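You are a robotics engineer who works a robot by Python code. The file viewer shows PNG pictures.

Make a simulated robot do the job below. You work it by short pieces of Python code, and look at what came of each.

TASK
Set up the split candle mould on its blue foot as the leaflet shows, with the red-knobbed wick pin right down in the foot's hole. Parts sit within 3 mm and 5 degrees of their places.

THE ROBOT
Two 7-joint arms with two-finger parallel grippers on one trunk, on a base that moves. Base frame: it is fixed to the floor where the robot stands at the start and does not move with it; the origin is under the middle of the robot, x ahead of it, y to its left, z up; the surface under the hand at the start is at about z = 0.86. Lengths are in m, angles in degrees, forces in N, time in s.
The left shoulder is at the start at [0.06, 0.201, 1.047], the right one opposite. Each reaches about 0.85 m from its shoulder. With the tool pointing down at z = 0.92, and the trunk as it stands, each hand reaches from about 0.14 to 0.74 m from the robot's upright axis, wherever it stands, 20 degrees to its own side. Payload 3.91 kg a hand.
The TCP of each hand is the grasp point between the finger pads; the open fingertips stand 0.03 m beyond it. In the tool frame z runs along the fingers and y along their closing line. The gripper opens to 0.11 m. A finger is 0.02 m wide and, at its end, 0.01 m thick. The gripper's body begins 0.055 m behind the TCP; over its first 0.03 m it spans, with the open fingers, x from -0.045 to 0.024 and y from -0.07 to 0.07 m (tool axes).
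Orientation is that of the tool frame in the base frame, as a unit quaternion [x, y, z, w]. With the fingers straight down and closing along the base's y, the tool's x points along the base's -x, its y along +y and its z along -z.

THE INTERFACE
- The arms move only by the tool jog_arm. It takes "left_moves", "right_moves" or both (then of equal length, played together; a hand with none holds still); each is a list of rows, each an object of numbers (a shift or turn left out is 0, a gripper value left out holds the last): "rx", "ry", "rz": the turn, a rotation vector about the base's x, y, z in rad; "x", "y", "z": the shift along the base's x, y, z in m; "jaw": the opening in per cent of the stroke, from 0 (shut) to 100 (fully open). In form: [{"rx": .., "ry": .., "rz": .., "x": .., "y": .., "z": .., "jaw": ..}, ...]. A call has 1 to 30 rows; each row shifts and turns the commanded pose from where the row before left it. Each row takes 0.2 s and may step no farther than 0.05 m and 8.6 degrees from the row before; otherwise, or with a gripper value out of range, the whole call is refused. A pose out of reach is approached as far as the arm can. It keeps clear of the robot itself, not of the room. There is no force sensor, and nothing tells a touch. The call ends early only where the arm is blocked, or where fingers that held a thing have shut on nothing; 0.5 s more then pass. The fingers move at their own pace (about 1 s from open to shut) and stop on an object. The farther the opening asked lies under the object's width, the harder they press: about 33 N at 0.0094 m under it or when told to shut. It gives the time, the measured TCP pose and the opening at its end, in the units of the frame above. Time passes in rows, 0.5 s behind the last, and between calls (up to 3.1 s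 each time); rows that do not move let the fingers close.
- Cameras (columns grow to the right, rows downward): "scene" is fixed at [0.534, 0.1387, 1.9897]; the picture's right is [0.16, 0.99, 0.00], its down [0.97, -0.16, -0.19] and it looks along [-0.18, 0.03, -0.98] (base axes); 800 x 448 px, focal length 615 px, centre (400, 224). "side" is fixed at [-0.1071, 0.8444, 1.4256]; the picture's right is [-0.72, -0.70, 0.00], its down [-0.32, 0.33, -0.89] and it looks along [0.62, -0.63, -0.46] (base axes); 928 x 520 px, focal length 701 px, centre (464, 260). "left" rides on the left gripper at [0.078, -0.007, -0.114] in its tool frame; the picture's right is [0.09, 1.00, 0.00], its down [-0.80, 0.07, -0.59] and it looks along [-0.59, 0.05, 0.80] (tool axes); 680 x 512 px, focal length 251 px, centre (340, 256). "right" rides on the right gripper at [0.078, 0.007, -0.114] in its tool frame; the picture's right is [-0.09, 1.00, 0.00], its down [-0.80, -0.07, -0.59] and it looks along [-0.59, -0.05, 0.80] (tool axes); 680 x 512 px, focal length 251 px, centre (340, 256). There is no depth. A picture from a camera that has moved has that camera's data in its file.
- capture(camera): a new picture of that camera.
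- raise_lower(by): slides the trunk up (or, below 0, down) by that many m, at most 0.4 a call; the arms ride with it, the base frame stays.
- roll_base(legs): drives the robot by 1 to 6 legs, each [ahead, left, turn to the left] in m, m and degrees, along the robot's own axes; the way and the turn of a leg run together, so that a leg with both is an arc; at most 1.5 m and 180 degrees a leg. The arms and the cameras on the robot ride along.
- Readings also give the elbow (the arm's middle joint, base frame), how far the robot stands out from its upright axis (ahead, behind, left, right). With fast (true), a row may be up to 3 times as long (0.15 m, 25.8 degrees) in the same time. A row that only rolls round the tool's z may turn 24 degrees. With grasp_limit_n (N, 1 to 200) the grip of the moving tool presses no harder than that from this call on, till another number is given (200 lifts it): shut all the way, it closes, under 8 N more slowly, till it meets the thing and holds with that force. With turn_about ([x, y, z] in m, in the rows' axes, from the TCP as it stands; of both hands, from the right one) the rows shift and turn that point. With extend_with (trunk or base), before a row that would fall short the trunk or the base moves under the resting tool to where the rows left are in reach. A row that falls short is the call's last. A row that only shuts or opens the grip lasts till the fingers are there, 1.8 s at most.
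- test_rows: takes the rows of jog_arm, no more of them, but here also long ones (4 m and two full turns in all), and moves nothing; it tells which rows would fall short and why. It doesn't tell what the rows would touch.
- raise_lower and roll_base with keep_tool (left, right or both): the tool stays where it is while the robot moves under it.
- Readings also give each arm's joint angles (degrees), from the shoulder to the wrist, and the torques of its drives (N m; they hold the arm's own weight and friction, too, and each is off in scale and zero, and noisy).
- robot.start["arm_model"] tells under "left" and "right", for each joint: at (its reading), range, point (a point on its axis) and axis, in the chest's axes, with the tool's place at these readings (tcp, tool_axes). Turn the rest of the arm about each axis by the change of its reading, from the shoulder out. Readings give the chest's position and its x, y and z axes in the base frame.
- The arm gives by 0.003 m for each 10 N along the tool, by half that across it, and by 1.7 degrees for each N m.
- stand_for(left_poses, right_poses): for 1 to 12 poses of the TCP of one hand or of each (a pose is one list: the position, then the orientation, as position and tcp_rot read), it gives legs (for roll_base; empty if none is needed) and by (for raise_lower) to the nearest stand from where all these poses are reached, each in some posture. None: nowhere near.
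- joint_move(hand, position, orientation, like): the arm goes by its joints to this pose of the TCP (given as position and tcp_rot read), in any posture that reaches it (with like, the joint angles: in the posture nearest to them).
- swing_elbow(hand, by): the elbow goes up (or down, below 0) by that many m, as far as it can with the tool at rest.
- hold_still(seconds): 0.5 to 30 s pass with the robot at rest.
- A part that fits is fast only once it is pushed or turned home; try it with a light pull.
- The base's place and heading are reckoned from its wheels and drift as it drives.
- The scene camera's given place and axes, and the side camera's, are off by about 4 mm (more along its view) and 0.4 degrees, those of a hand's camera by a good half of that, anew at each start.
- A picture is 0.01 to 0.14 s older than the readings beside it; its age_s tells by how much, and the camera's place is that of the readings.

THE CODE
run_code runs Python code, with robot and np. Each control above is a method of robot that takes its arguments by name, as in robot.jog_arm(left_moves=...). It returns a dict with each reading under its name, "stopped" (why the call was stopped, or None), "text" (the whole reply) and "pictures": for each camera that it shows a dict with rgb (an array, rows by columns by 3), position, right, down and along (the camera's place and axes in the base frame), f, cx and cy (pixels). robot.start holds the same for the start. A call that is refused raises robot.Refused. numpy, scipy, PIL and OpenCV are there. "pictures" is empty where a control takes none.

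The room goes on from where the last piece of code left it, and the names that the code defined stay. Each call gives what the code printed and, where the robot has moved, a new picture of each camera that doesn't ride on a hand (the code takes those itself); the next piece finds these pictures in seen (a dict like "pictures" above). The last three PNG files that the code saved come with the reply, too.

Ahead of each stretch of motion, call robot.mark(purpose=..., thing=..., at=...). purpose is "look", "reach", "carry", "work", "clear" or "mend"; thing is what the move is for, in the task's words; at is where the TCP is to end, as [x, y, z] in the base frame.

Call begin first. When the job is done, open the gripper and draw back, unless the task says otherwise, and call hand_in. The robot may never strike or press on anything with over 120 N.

Request:
begin()

```text
The code runs in /workdir/runs/start0.
clock: 0.0
left_position: [0.3339, 0.296, 1.2307]
left_tcp_rot: [0.0, 1.0, 0.001, 0.0]
left_width: 0.1098
left_joint angles: [0.2, -5.1, 8.7, 83.5, -19.6, 103.7, 4.2]
left_joint torques: [-1.81, -4.67, 2.33, -5.41, 0.01, 0.03, -0.02]
left_elbow: [0.0336, 0.3155, 1.3623]
right_position: [0.4416, -0.0572, 1.1866]
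right_tcp_rot: [0.0, 1.0, 0.0, 0.0]
right_width: 0.1098
right_joint angles: [-56.0, 29.0, -36.3, 69.8, -1.9, 93.8, 22.1]
right_joint torques: [-3.36, -8.54, 0.41, -6.16, -0.06, 0.0, 0.05]
right_elbow: [0.1505, -0.1751, 1.3717]
trunk travel left (down, up): [-0.491, 0.099]
robot x, y, heading: [0.0034, -0.0034, 0.3]
stands out: [0.491, 0.287, 0.38, 0.297]
chest position: [0.001, -0.0003, 1.046]
chest axes: [[1.0, 0.0, -0.0013], [0.0, 1.0, -0.0007], [0.0013, 0.0007, 1.0]]
at 0 s; pictures: scene, side
```

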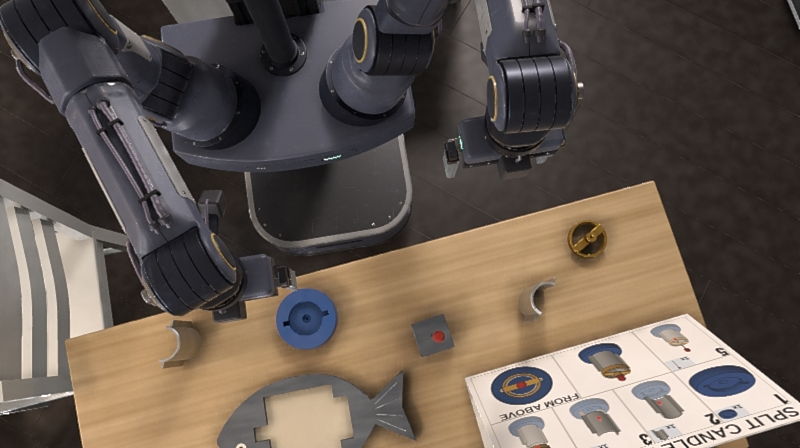

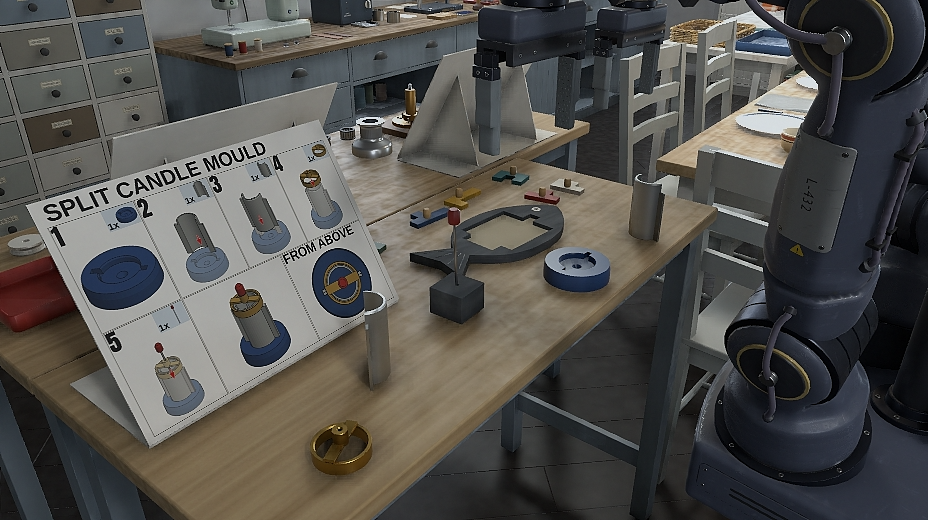

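```python
from PIL import Image
import cv2
print(robot.start.keys())
P=robot.start['pictures']
for k,v in P.items(): print(k,{a:b for a,b in v.items() if a!='rgb'})
def crop(p,box,s,name):
    im=Image.fromarray(p['rgb'] if isinstance(p,dict) else p).crop(box); im=im.resize((int(im.width*s),int(im.height*s)),Image.BICUBIC); im.save(name)
crop(P['side'],(20,110,410,460),3.5,'a.png')
L=robot.capture(camera='left')['pictures']['left']; R=robot.capture(camera='right')['pictures']['right']
crop(L,(0,0,680,512),2,'l.png');crop(R,(0,0,680,512),2,'r.png')
print(robot.start['arm_model'])
```

```text
dict_keys(['stopped', 'text', 'clock', 'left_position', 'left_tcp_rot', 'left_width', 'left_joint angles', 'left_joint torques', 'left_elbow', 'right_position', 'right_tcp_rot', 'right_width', 'right_joint angles', 'right_joint torques', 'right_elbow', 'trunk travel left (down, up)', 'robot x, y, heading', 'stands out', 'chest position', 'chest axes', 'pictures', 'arm_model'])
scene {'position': array([0.534 , 0.1387, 1.9897]), 'right': array([0.1625, 0.9867, 0.    ]), 'down': array([ 0.9692, -0.1596, -0.1873]), 'along': array([-0.1848,  0.0304, -0.9823]), 'f': 615.4, 'cx': 400.0, 'cy': 224.0, 'age_s': 0.107}
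right {'position': array([ 0.3643, -0.051 ,  1.301 ]), 'right': array([ 8.880e-02,  9.961e-01, -9.000e-04]), 'down': array([ 0.8016, -0.071 ,  0.5936]), 'along': array([ 0.5912, -0.0534, -0.8047]), 'f': 251.3, 'cx': 340.0, 'cy': 256.0, 'age_s': 0.085}
left {'position': array([0.2571, 0.2883, 1.344 ]), 'right': array([-8.700e-02,  9.962e-01, -7.000e-04]), 'down': array([0.8006, 0.0704, 0.5951]), 'along': array([ 0.5928,  0.0511, -0.8036]), 'f': 251.3, 'cx': 340.0, 'cy': 256.0, 'age_s': 0.095}
side {'position': array([-0.1071,  0.8444,  1.4256]), 'right': array([-0.716 , -0.6981,  0.    ]), 'down': array([-0.3236,  0.3319, -0.8861]), 'along': array([ 0.6186, -0.6345, -0.4635]), 'f': 700.6, 'cx': 464.0, 'cy': 260.0, 'age_s': 0.105}
{'left': {'at': [0.17, -5.06, 8.71, 83.54, -19.65, 103.72, 4.16], 'range': [[-129.0, 129.0], [-84.0, 118.0], [-147.0, 147.0], [2.0, 152.0], [-164.0, 164.0], [-115.0, 115.0], [-172.0, 172.0]], 'point': [[0.0589, 0.1456, -0.1508], [0.0587, 0.2007, 0.0004], [0.0496, 0.2353, 0.0953], [0.0285, 0.3159, 0.3168], [0.1252, 0.3088, 0.3406], [0.3307, 0.2938, 0.3912], [0.3308, 0.2939, 0.3212]], 'axis': [[-0.0012, 0.3423, 0.9396], [-0.0026, 0.9396, -0.3423], [0.0894, -0.3407, -0.9359], [0.1483, 0.9338, -0.3257], [-0.9686, 0.0706, -0.2385], [0.0725, 0.9974, 0.0008], [-0.0015, -0.0007, 1.0]], 'slides': [False, False, False, False, False, False, False], 'tcp': [0.331, 0.294, 0.1862], 'tool_axes': [[-1.0, 0.0, -0.0015], [0.0, 1.0, 0.0007], [0.0015, 0.0007, -1.0]]}, 'right': {'at': [-55.96, 29.01, -36.3, 69.83, -1.86, 93.84, 22.12], 'range': [[-129.0, 129.0], [-84.0, 118.0], [-147.0, 147.0], [2.0, 152.0], [-164.0, 164.0], [-115.0, 115.0], [-172.0, 172.0]], 'point': [[0.0589, -0.1468, -0.151], [0.0587, -0.2021, 0.0002], [0.0861, -0.1943, 0.0975], [0.15, -0.1761, 0.3245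], [0.2423, -0.1386, 0.3314], [0.4385, -0.059, 0.346], [0.4386, -0.059, 0.276]], 'axis': [[0.0012, 0.3435, -0.9392], [-0.8289, 0.5258, 0.1913], [0.2703, 0.0769, 0.9597], [-0.3779, 0.9253, 0.0323], [0.9244, 0.3752, 0.0688], [-0.3761, 0.9266, -0.0002], [0.0017, 0.0005, -1.0]], 'slides': [False, False, False, False, False, False, False], 'tcp': [0.4388, -0.0589, 0.141], 'tool_axes': [[-1.0, 0.0005, -0.0017], [0.0005, 1.0, 0.0005], [0.0017, 0.0005, -1.0]]}}
at 0 s; pictures: a.png, l.png, r.png
```

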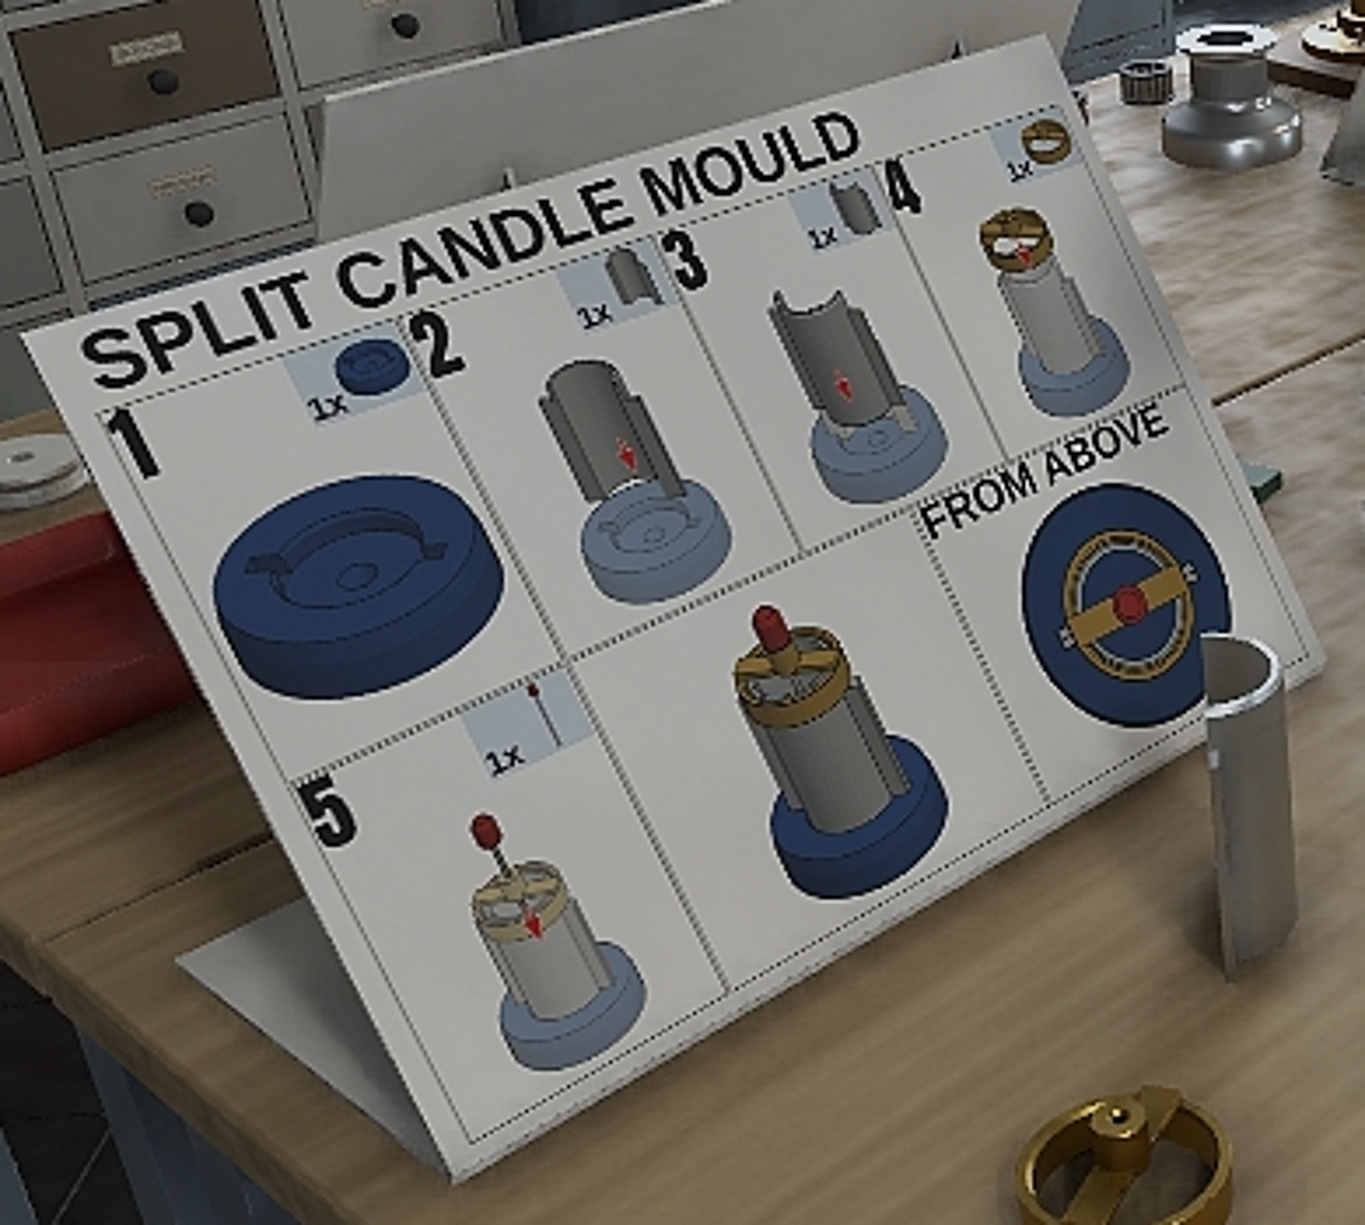

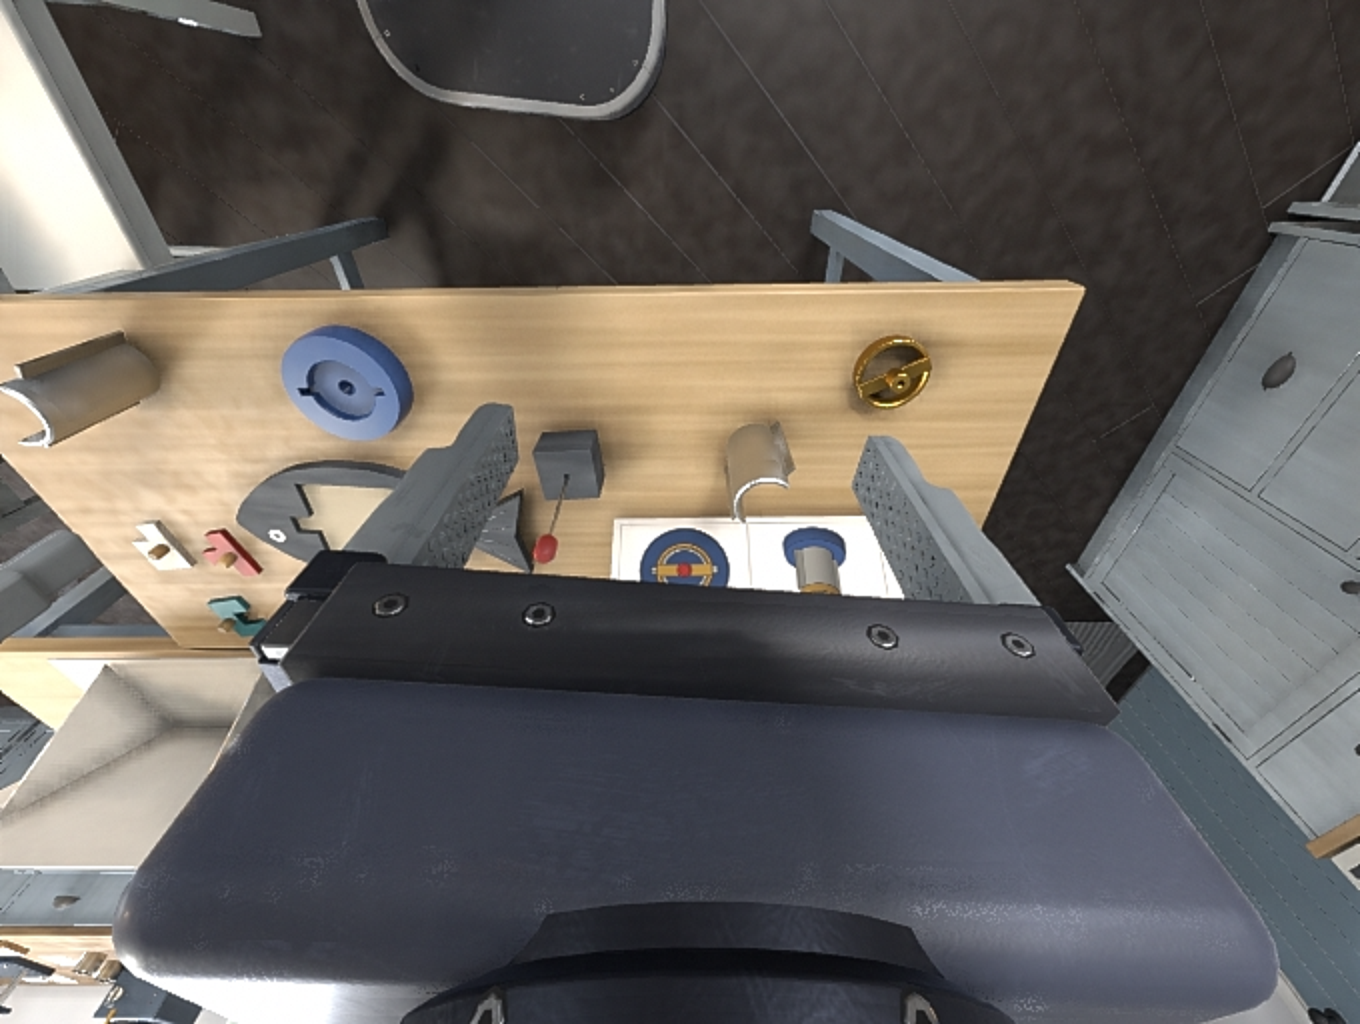

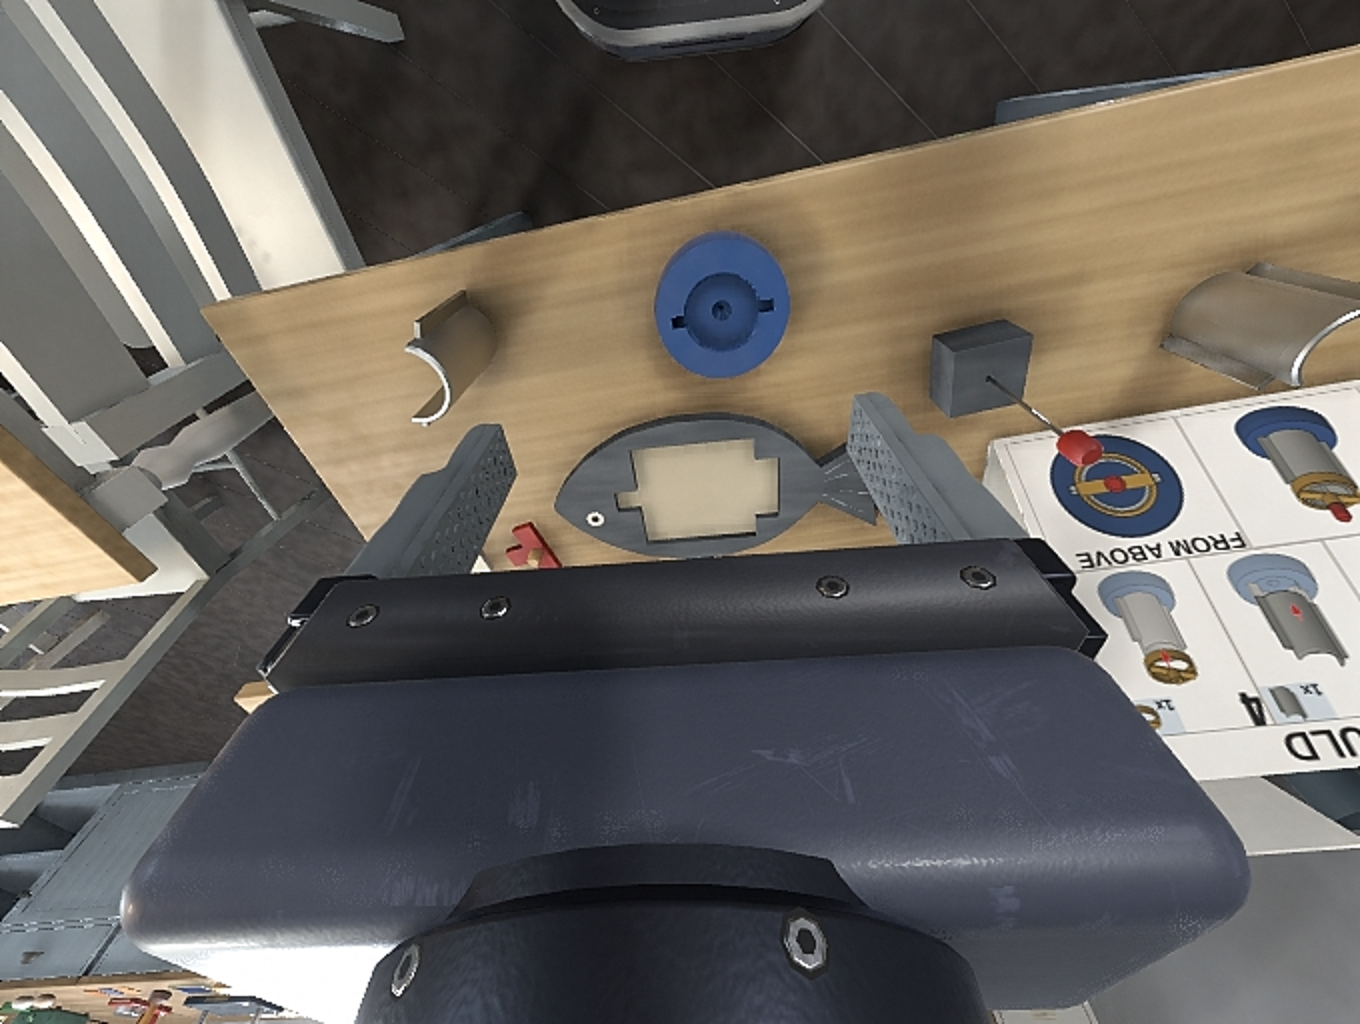

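```python
def mosaic(items,name,cols=3):
    ims=[]
    for p,box,s in items:
        im=Image.fromarray(p['rgb']).crop(box); ims.append(im.resize((int(im.width*s),int(im.height*s)),Image.BICUBIC))
    w=max(i.width for i in ims);h=max(i.height for i in ims)
    rows=(len(ims)+cols-1)//cols
    M=Image.new('RGB',(w*cols,h*rows))
    for k,i in enumerate(ims): M.paste(i,((k%cols)*w,(k//cols)*h))
    M.save(name)
S=P['side'];T=P['scene']
mosaic([(S,(70,230,180,320),6),(S,(150,195,260,285),6),(S,(215,175,325,265),6),(S,(270,150,380,240),6),(S,(210,280,320,370),6),(S,(290,235,400,325),6)],'a.png')
mosaic([(S,(290,400,400,490),6),(S,(325,285,435,395),6),(S,(405,200,515,330),5),(S,(520,220,630,310),6),(S,(595,160,705,250),6),(T,(480,350,590,440),6)],'b.png')
mosaic([(T,(150,310,220,380),8),(T,(272,284,342,354),8),(T,(400,300,470,370),8),(T,(500,265,570,335),8),(T,(552,205,622,275),8),(T,(570,325,640,395),8)],'c.png')
```

```text
at 0 s; pictures: a.png, b.png, c.png
```

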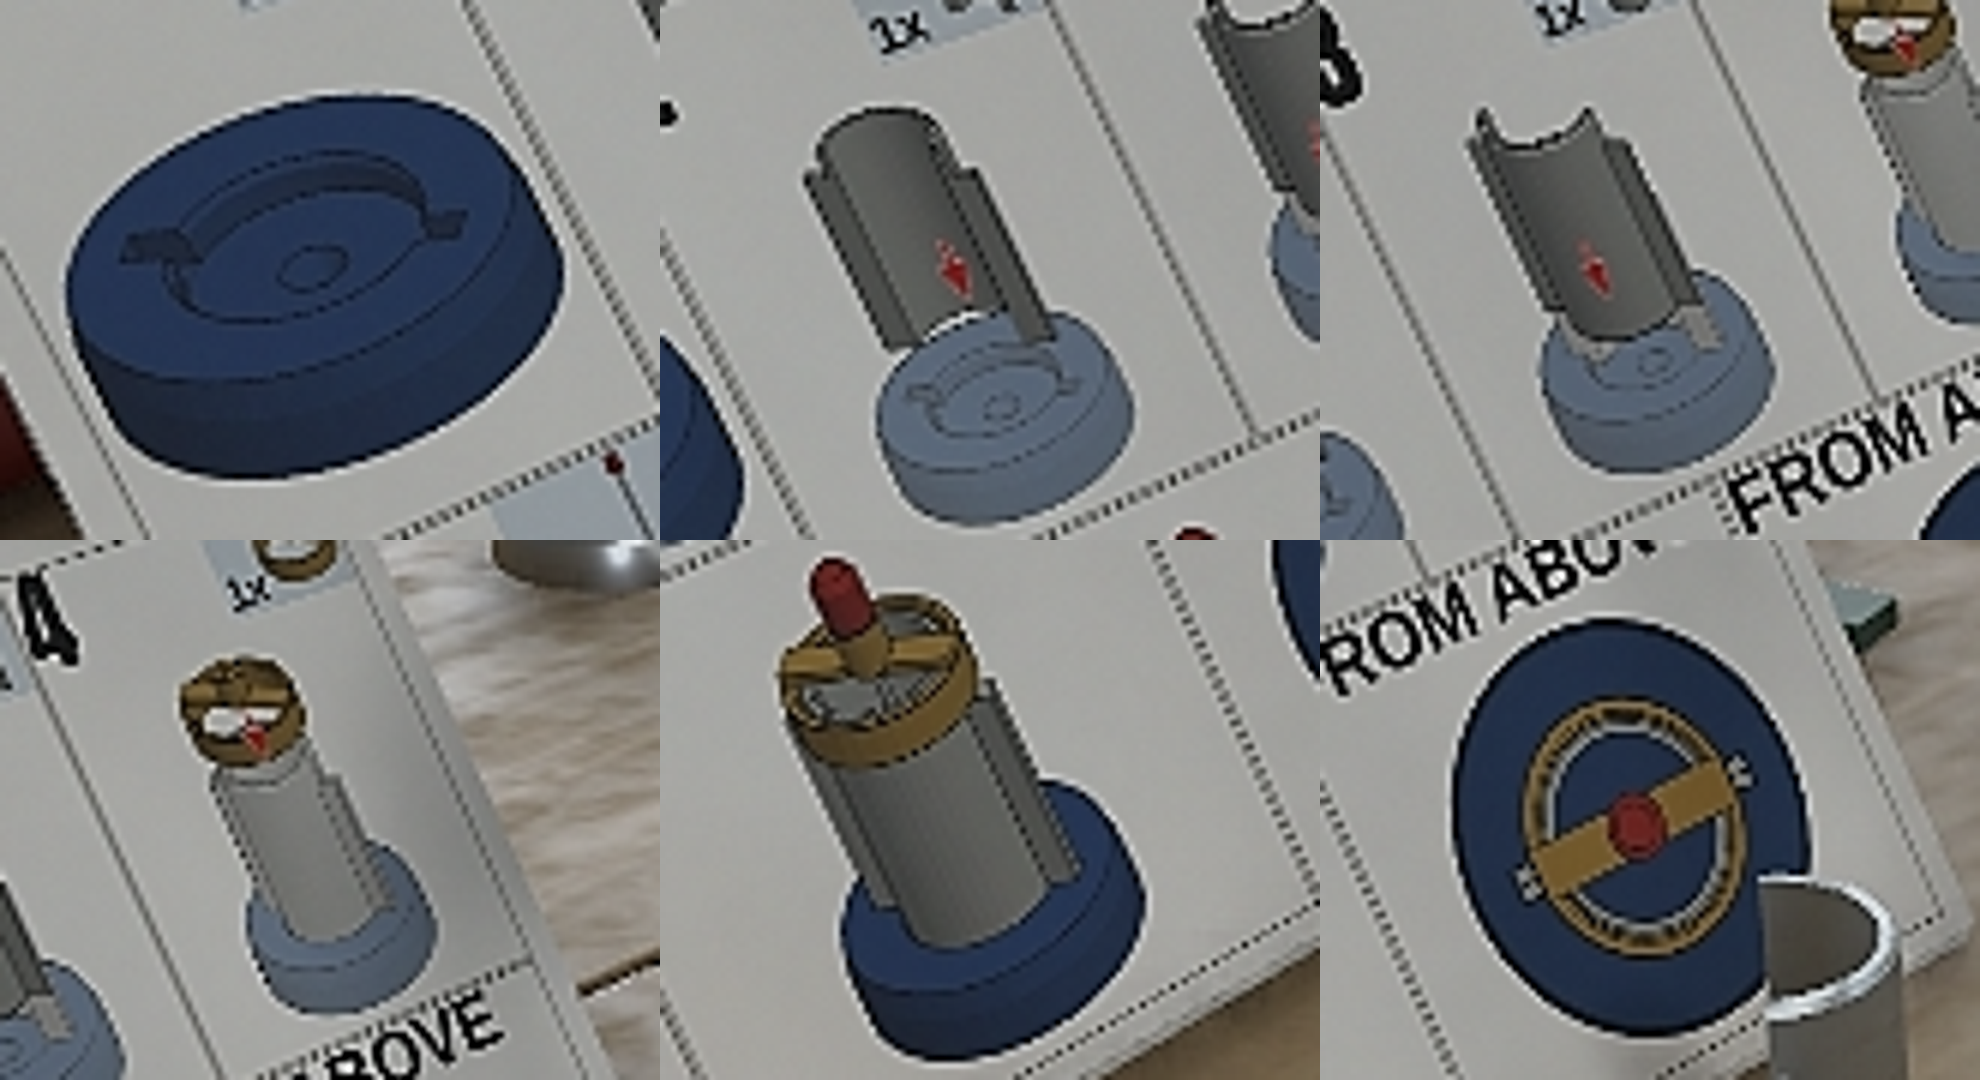

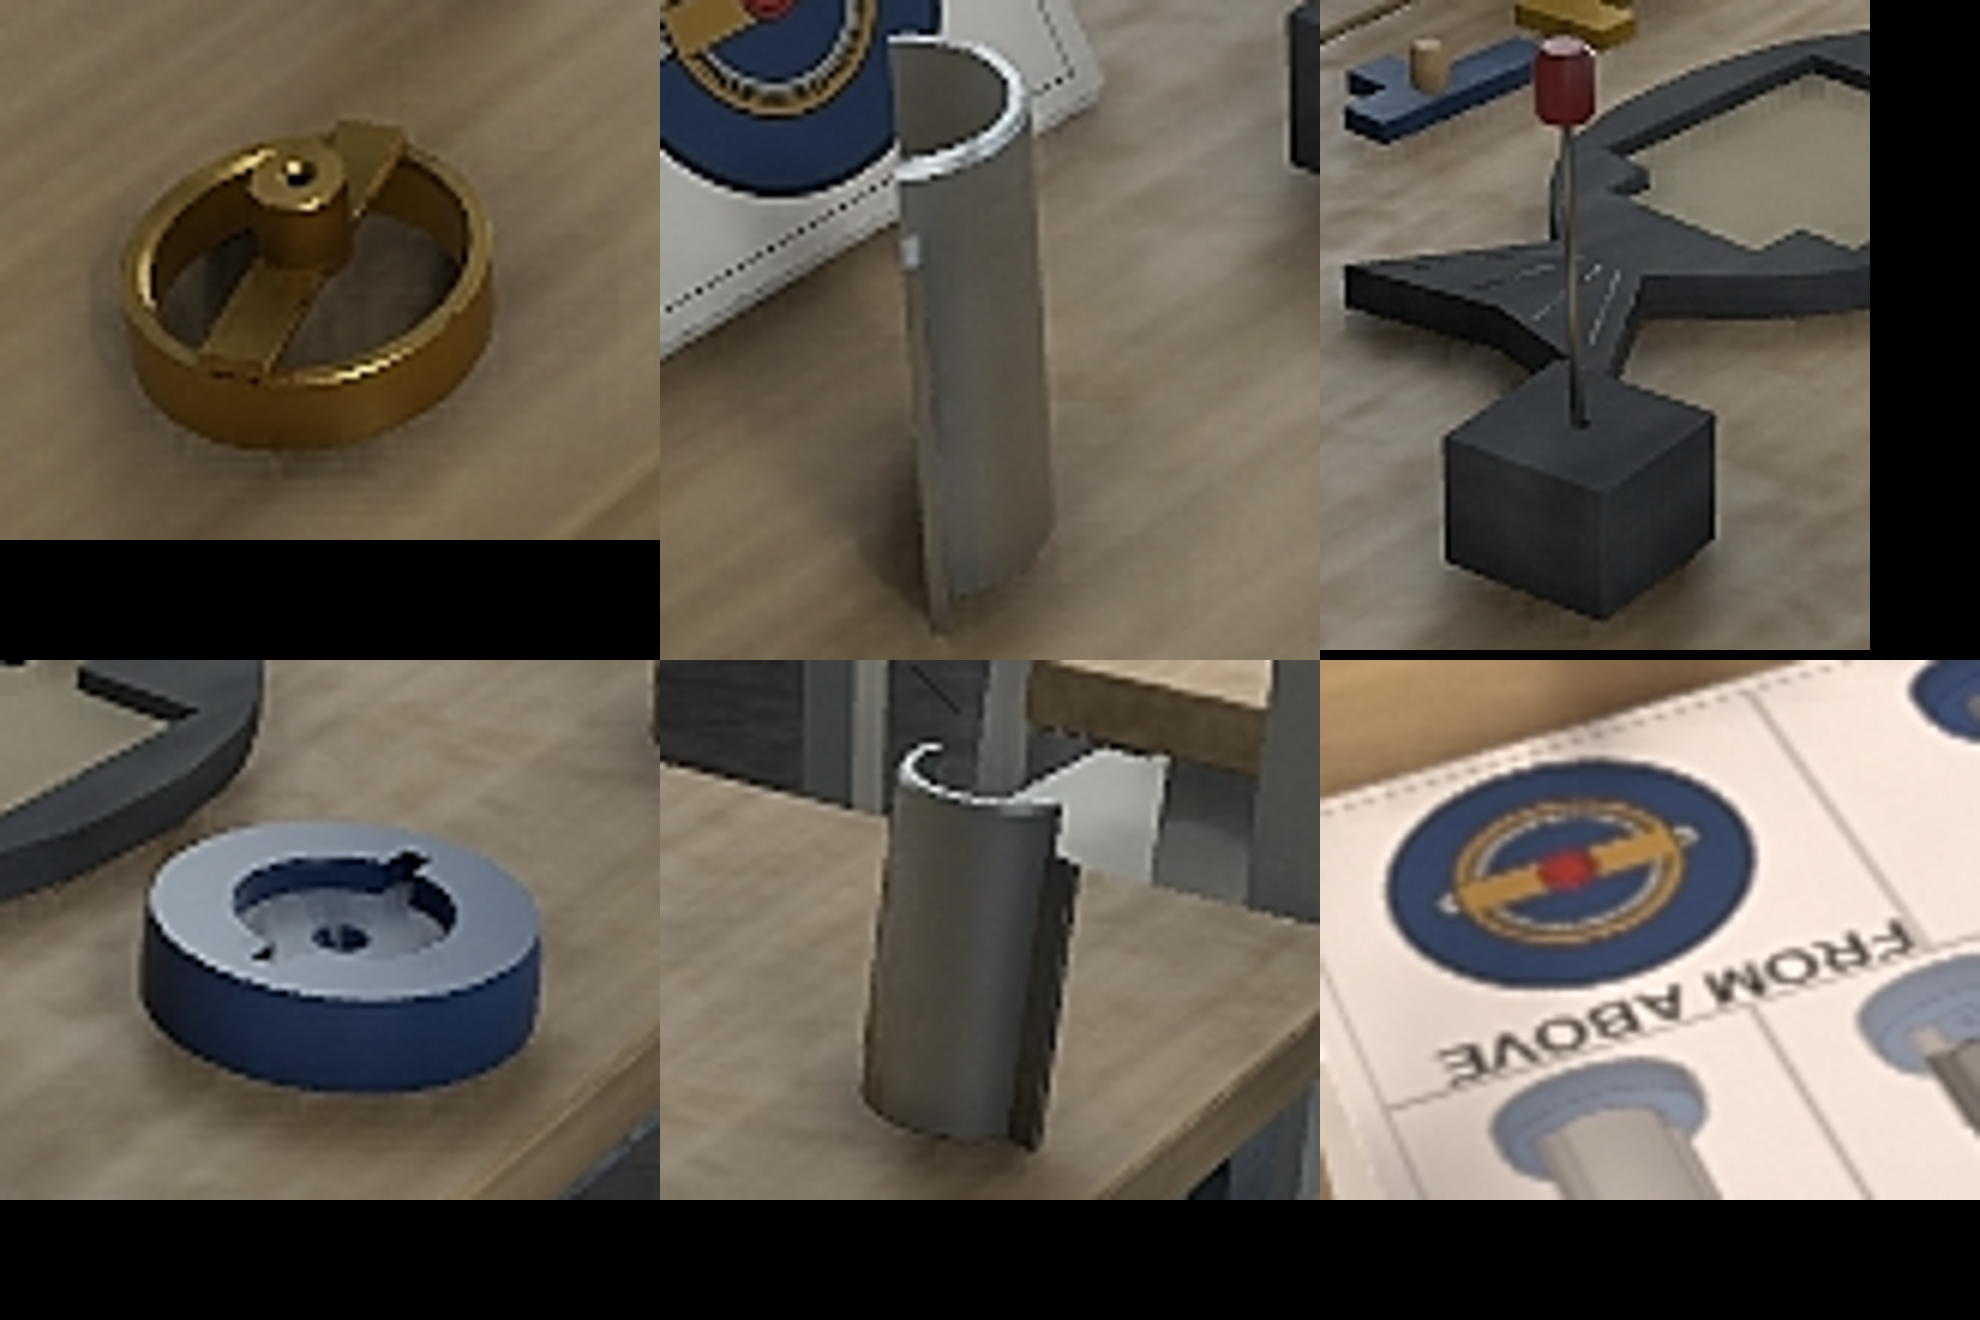

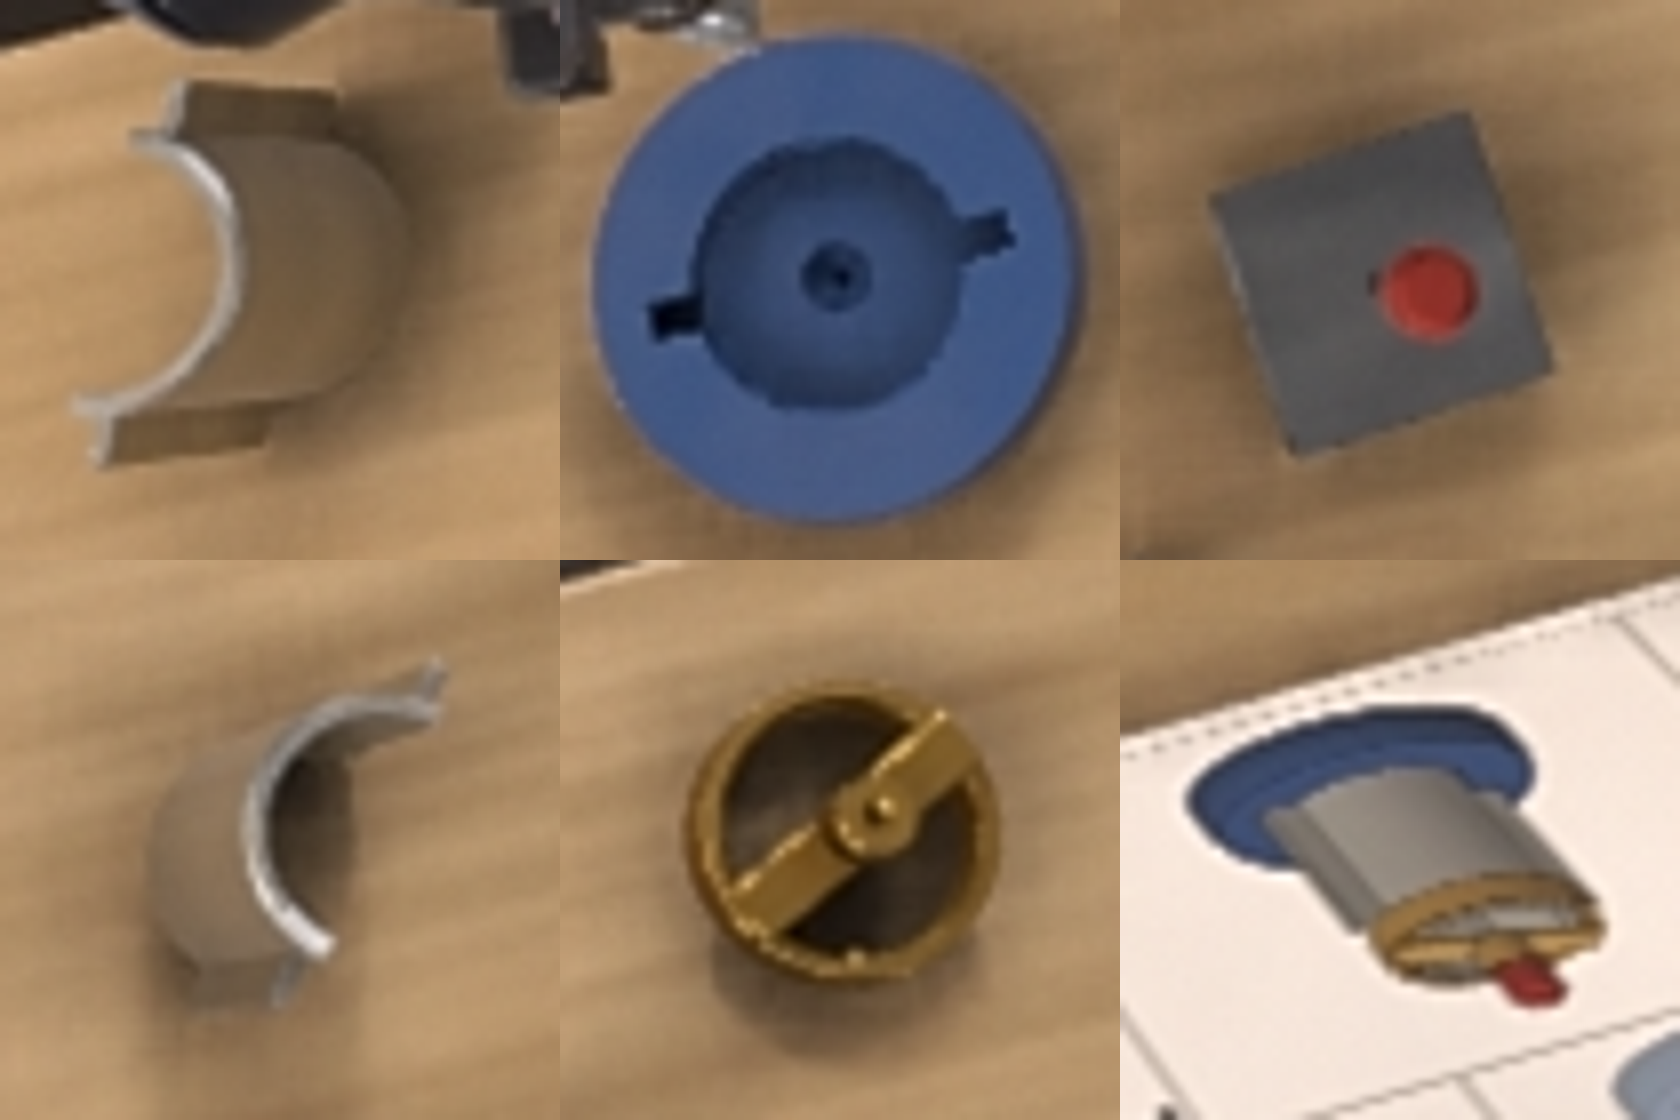

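```python
def ray(p,u,v):
    d=p['along']+p['right']*(u-p['cx'])/p['f']+p['down']*(v-p['cy'])/p['f']
    return np.array(p['position']),d/np.linalg.norm(d)
def proj(p,X):
    X=np.atleast_2d(X)-p['position']
    z=X@p['along']
    return np.stack([p['cx']+p['f']*(X@p['right'])/z,p['cy']+p['f']*(X@p['down'])/z],-1)
def atz(p,u,v,z):
    o,d=ray(p,u,v); return o+d*(z-o[2])/d[2]
def tri(obs):
    A=np.zeros((3,3));b=np.zeros(3)
    for p,u,v in obs:
        o,d=ray(p,u,v);M=np.eye(3)-np.outer(d,d);A+=M;b+=M@o
    X=np.linalg.solve(A,b)
    return X,[np.round(proj(p,X)[0]-[u,v],1) for p,u,v in obs]
np.set_printoptions(precision=4,suppress=True)
mosaic([(R,(190,135,270,215),8),(R,(320,110,400,190),8),(R,(460,155,560,235),6.4),(R,(575,120,680,200),6)],'a.png',2)
mosaic([(L,(0,155,80,235),8),(L,(135,150,215,230),8),(L,(245,205,325,285),8),(L,(340,195,420,275),8),(L,(405,145,485,225),8)],'b.png',3)
print(tri([(T,272+275/8,284+275/8),(S,520+342/6,220+278/6),(R,360.5,155),(L,173,193.5)]))
print(tri([(T,552+320/8,205+250/8),(S,290+295/6,400+176/6),(L,450,192)]))
print(tri([(T,400+313/8,300+293/8),(S,405+246/5,200+46/5)]))
```

```text
(array([ 0.4742, -0.0223,  0.8776]), [array([-0.8,  4.2]), array([ 0.7, -0.4]), array([ 3.6, -1.8]), array([-2. , -2.3])])
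(array([0.4131, 0.508 , 0.9006]), [array([0.3, 3.3]), array([ 1. , -2.6]), array([ 2.3, -3.5])])
(array([0.538 , 0.2002, 1.0298]), [array([0.9, 0.7]), array([1.2, 0. ])])
at 0 s; pictures: a.png, b.png
```

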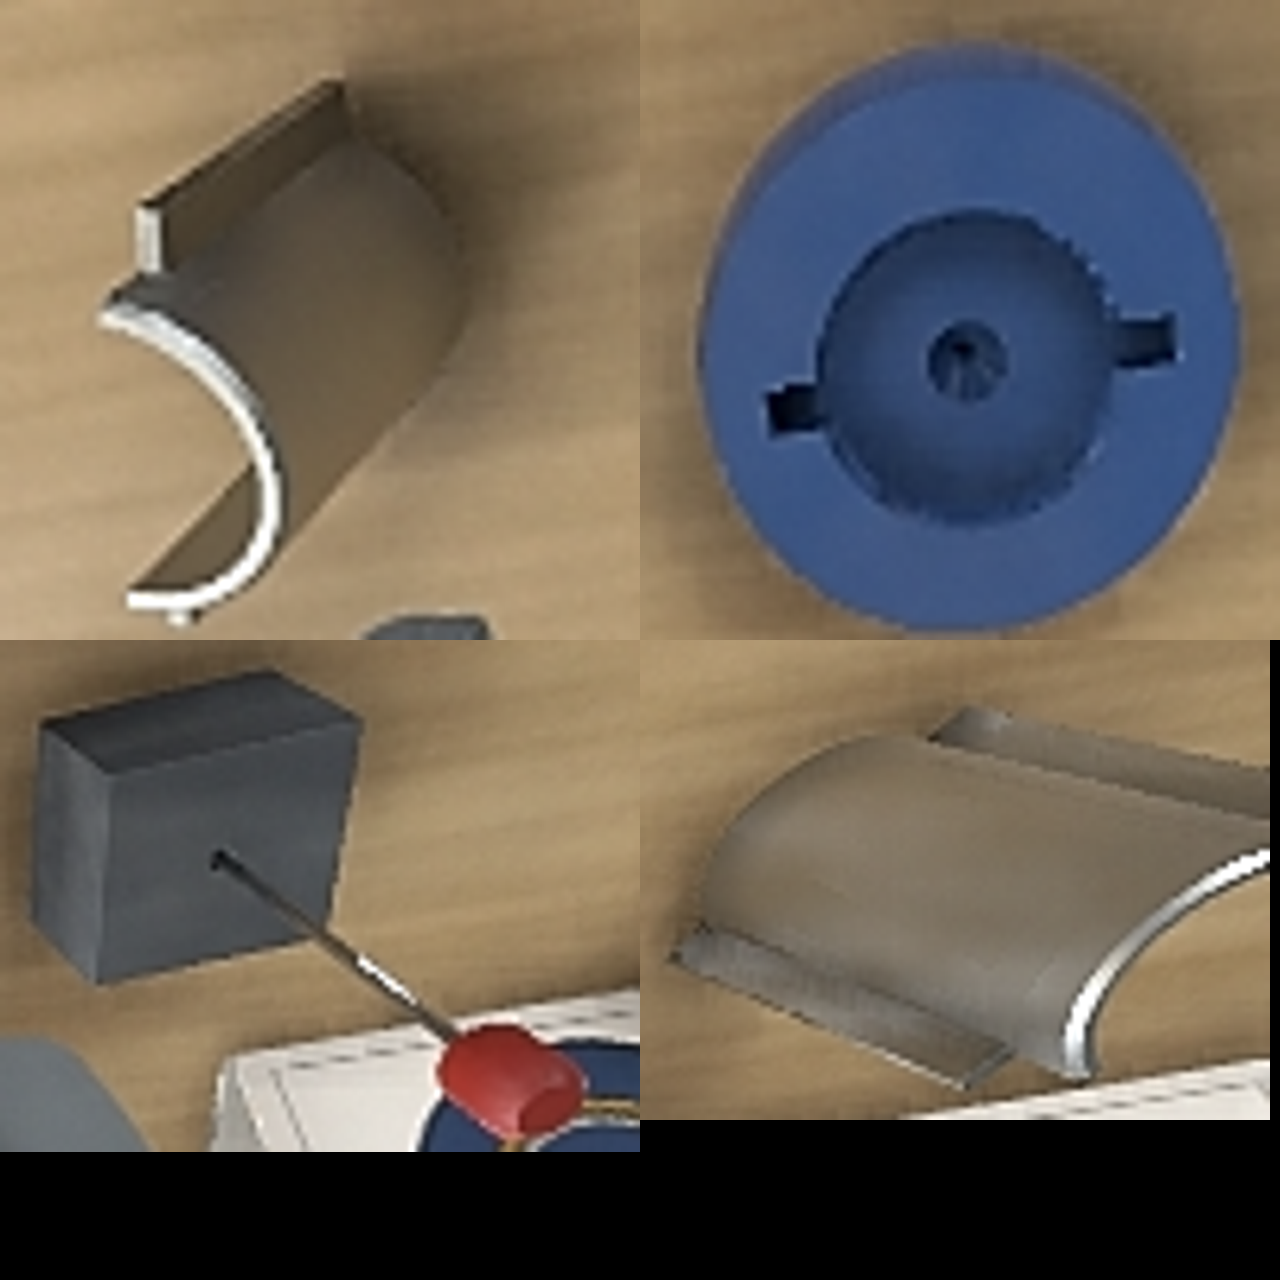

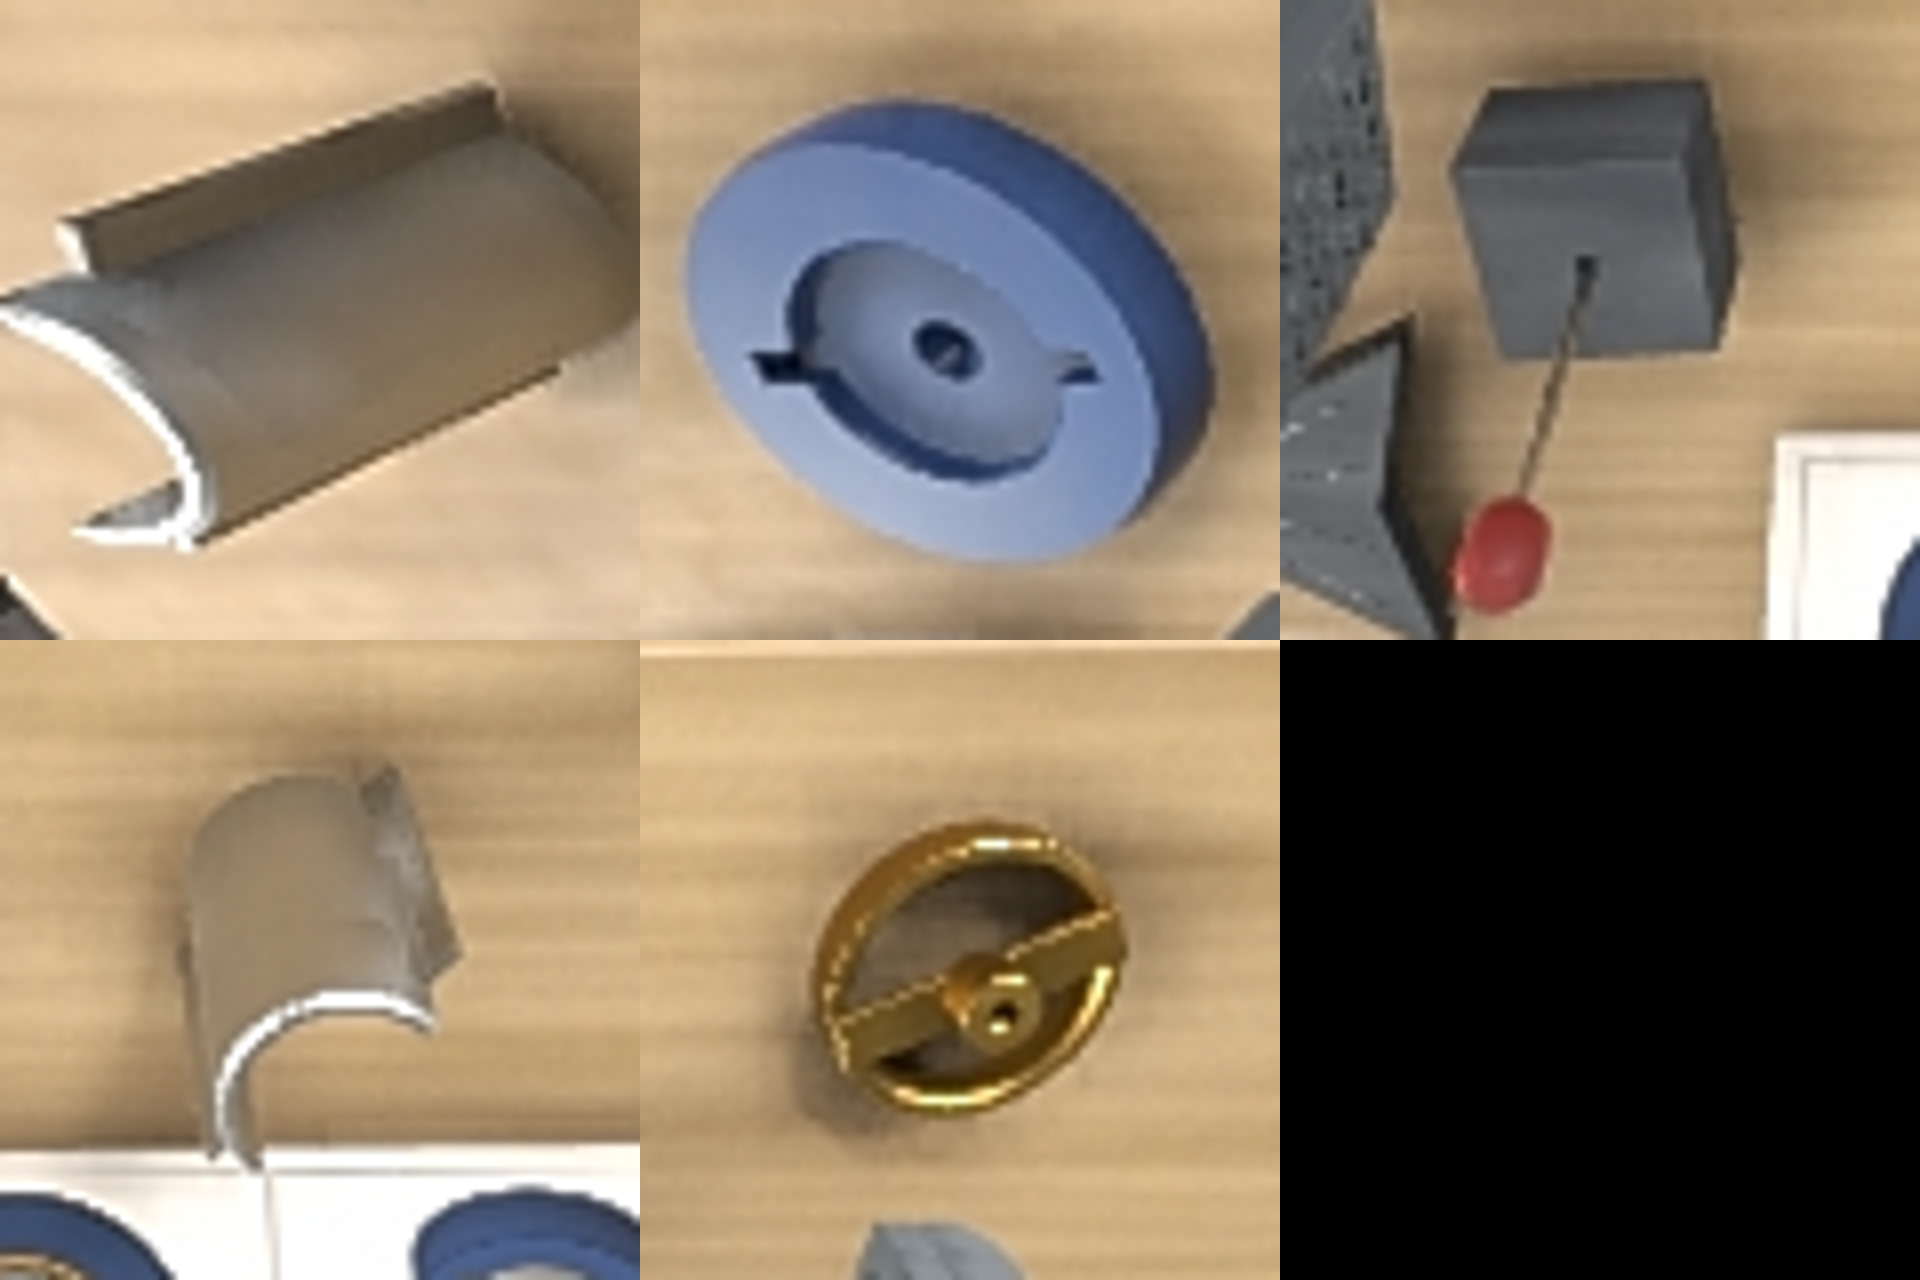

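```python
def around(lst,name,h=12,s=16,cols=5):
    mosaic([(p,(u-h,v-h,u+h,v+h),s) for p,u,v in lst],name,cols)
around([(T,654,181),(L,542,144),(T,66,341),(R,101,154),(S,718,209),
        (T,466,377),(L,306,260),(R,495,220),(S,398,300),(T,688,315),
        (S,150,447),(T,403,372),(L,261,245),(S,412,255),(T,414,439),
        (R,297,260),(L,138,268),(S,536,208),(T,241,444),(R,437,262)],'a.png')
```

```text
at 0 s; pictures: a.png
```

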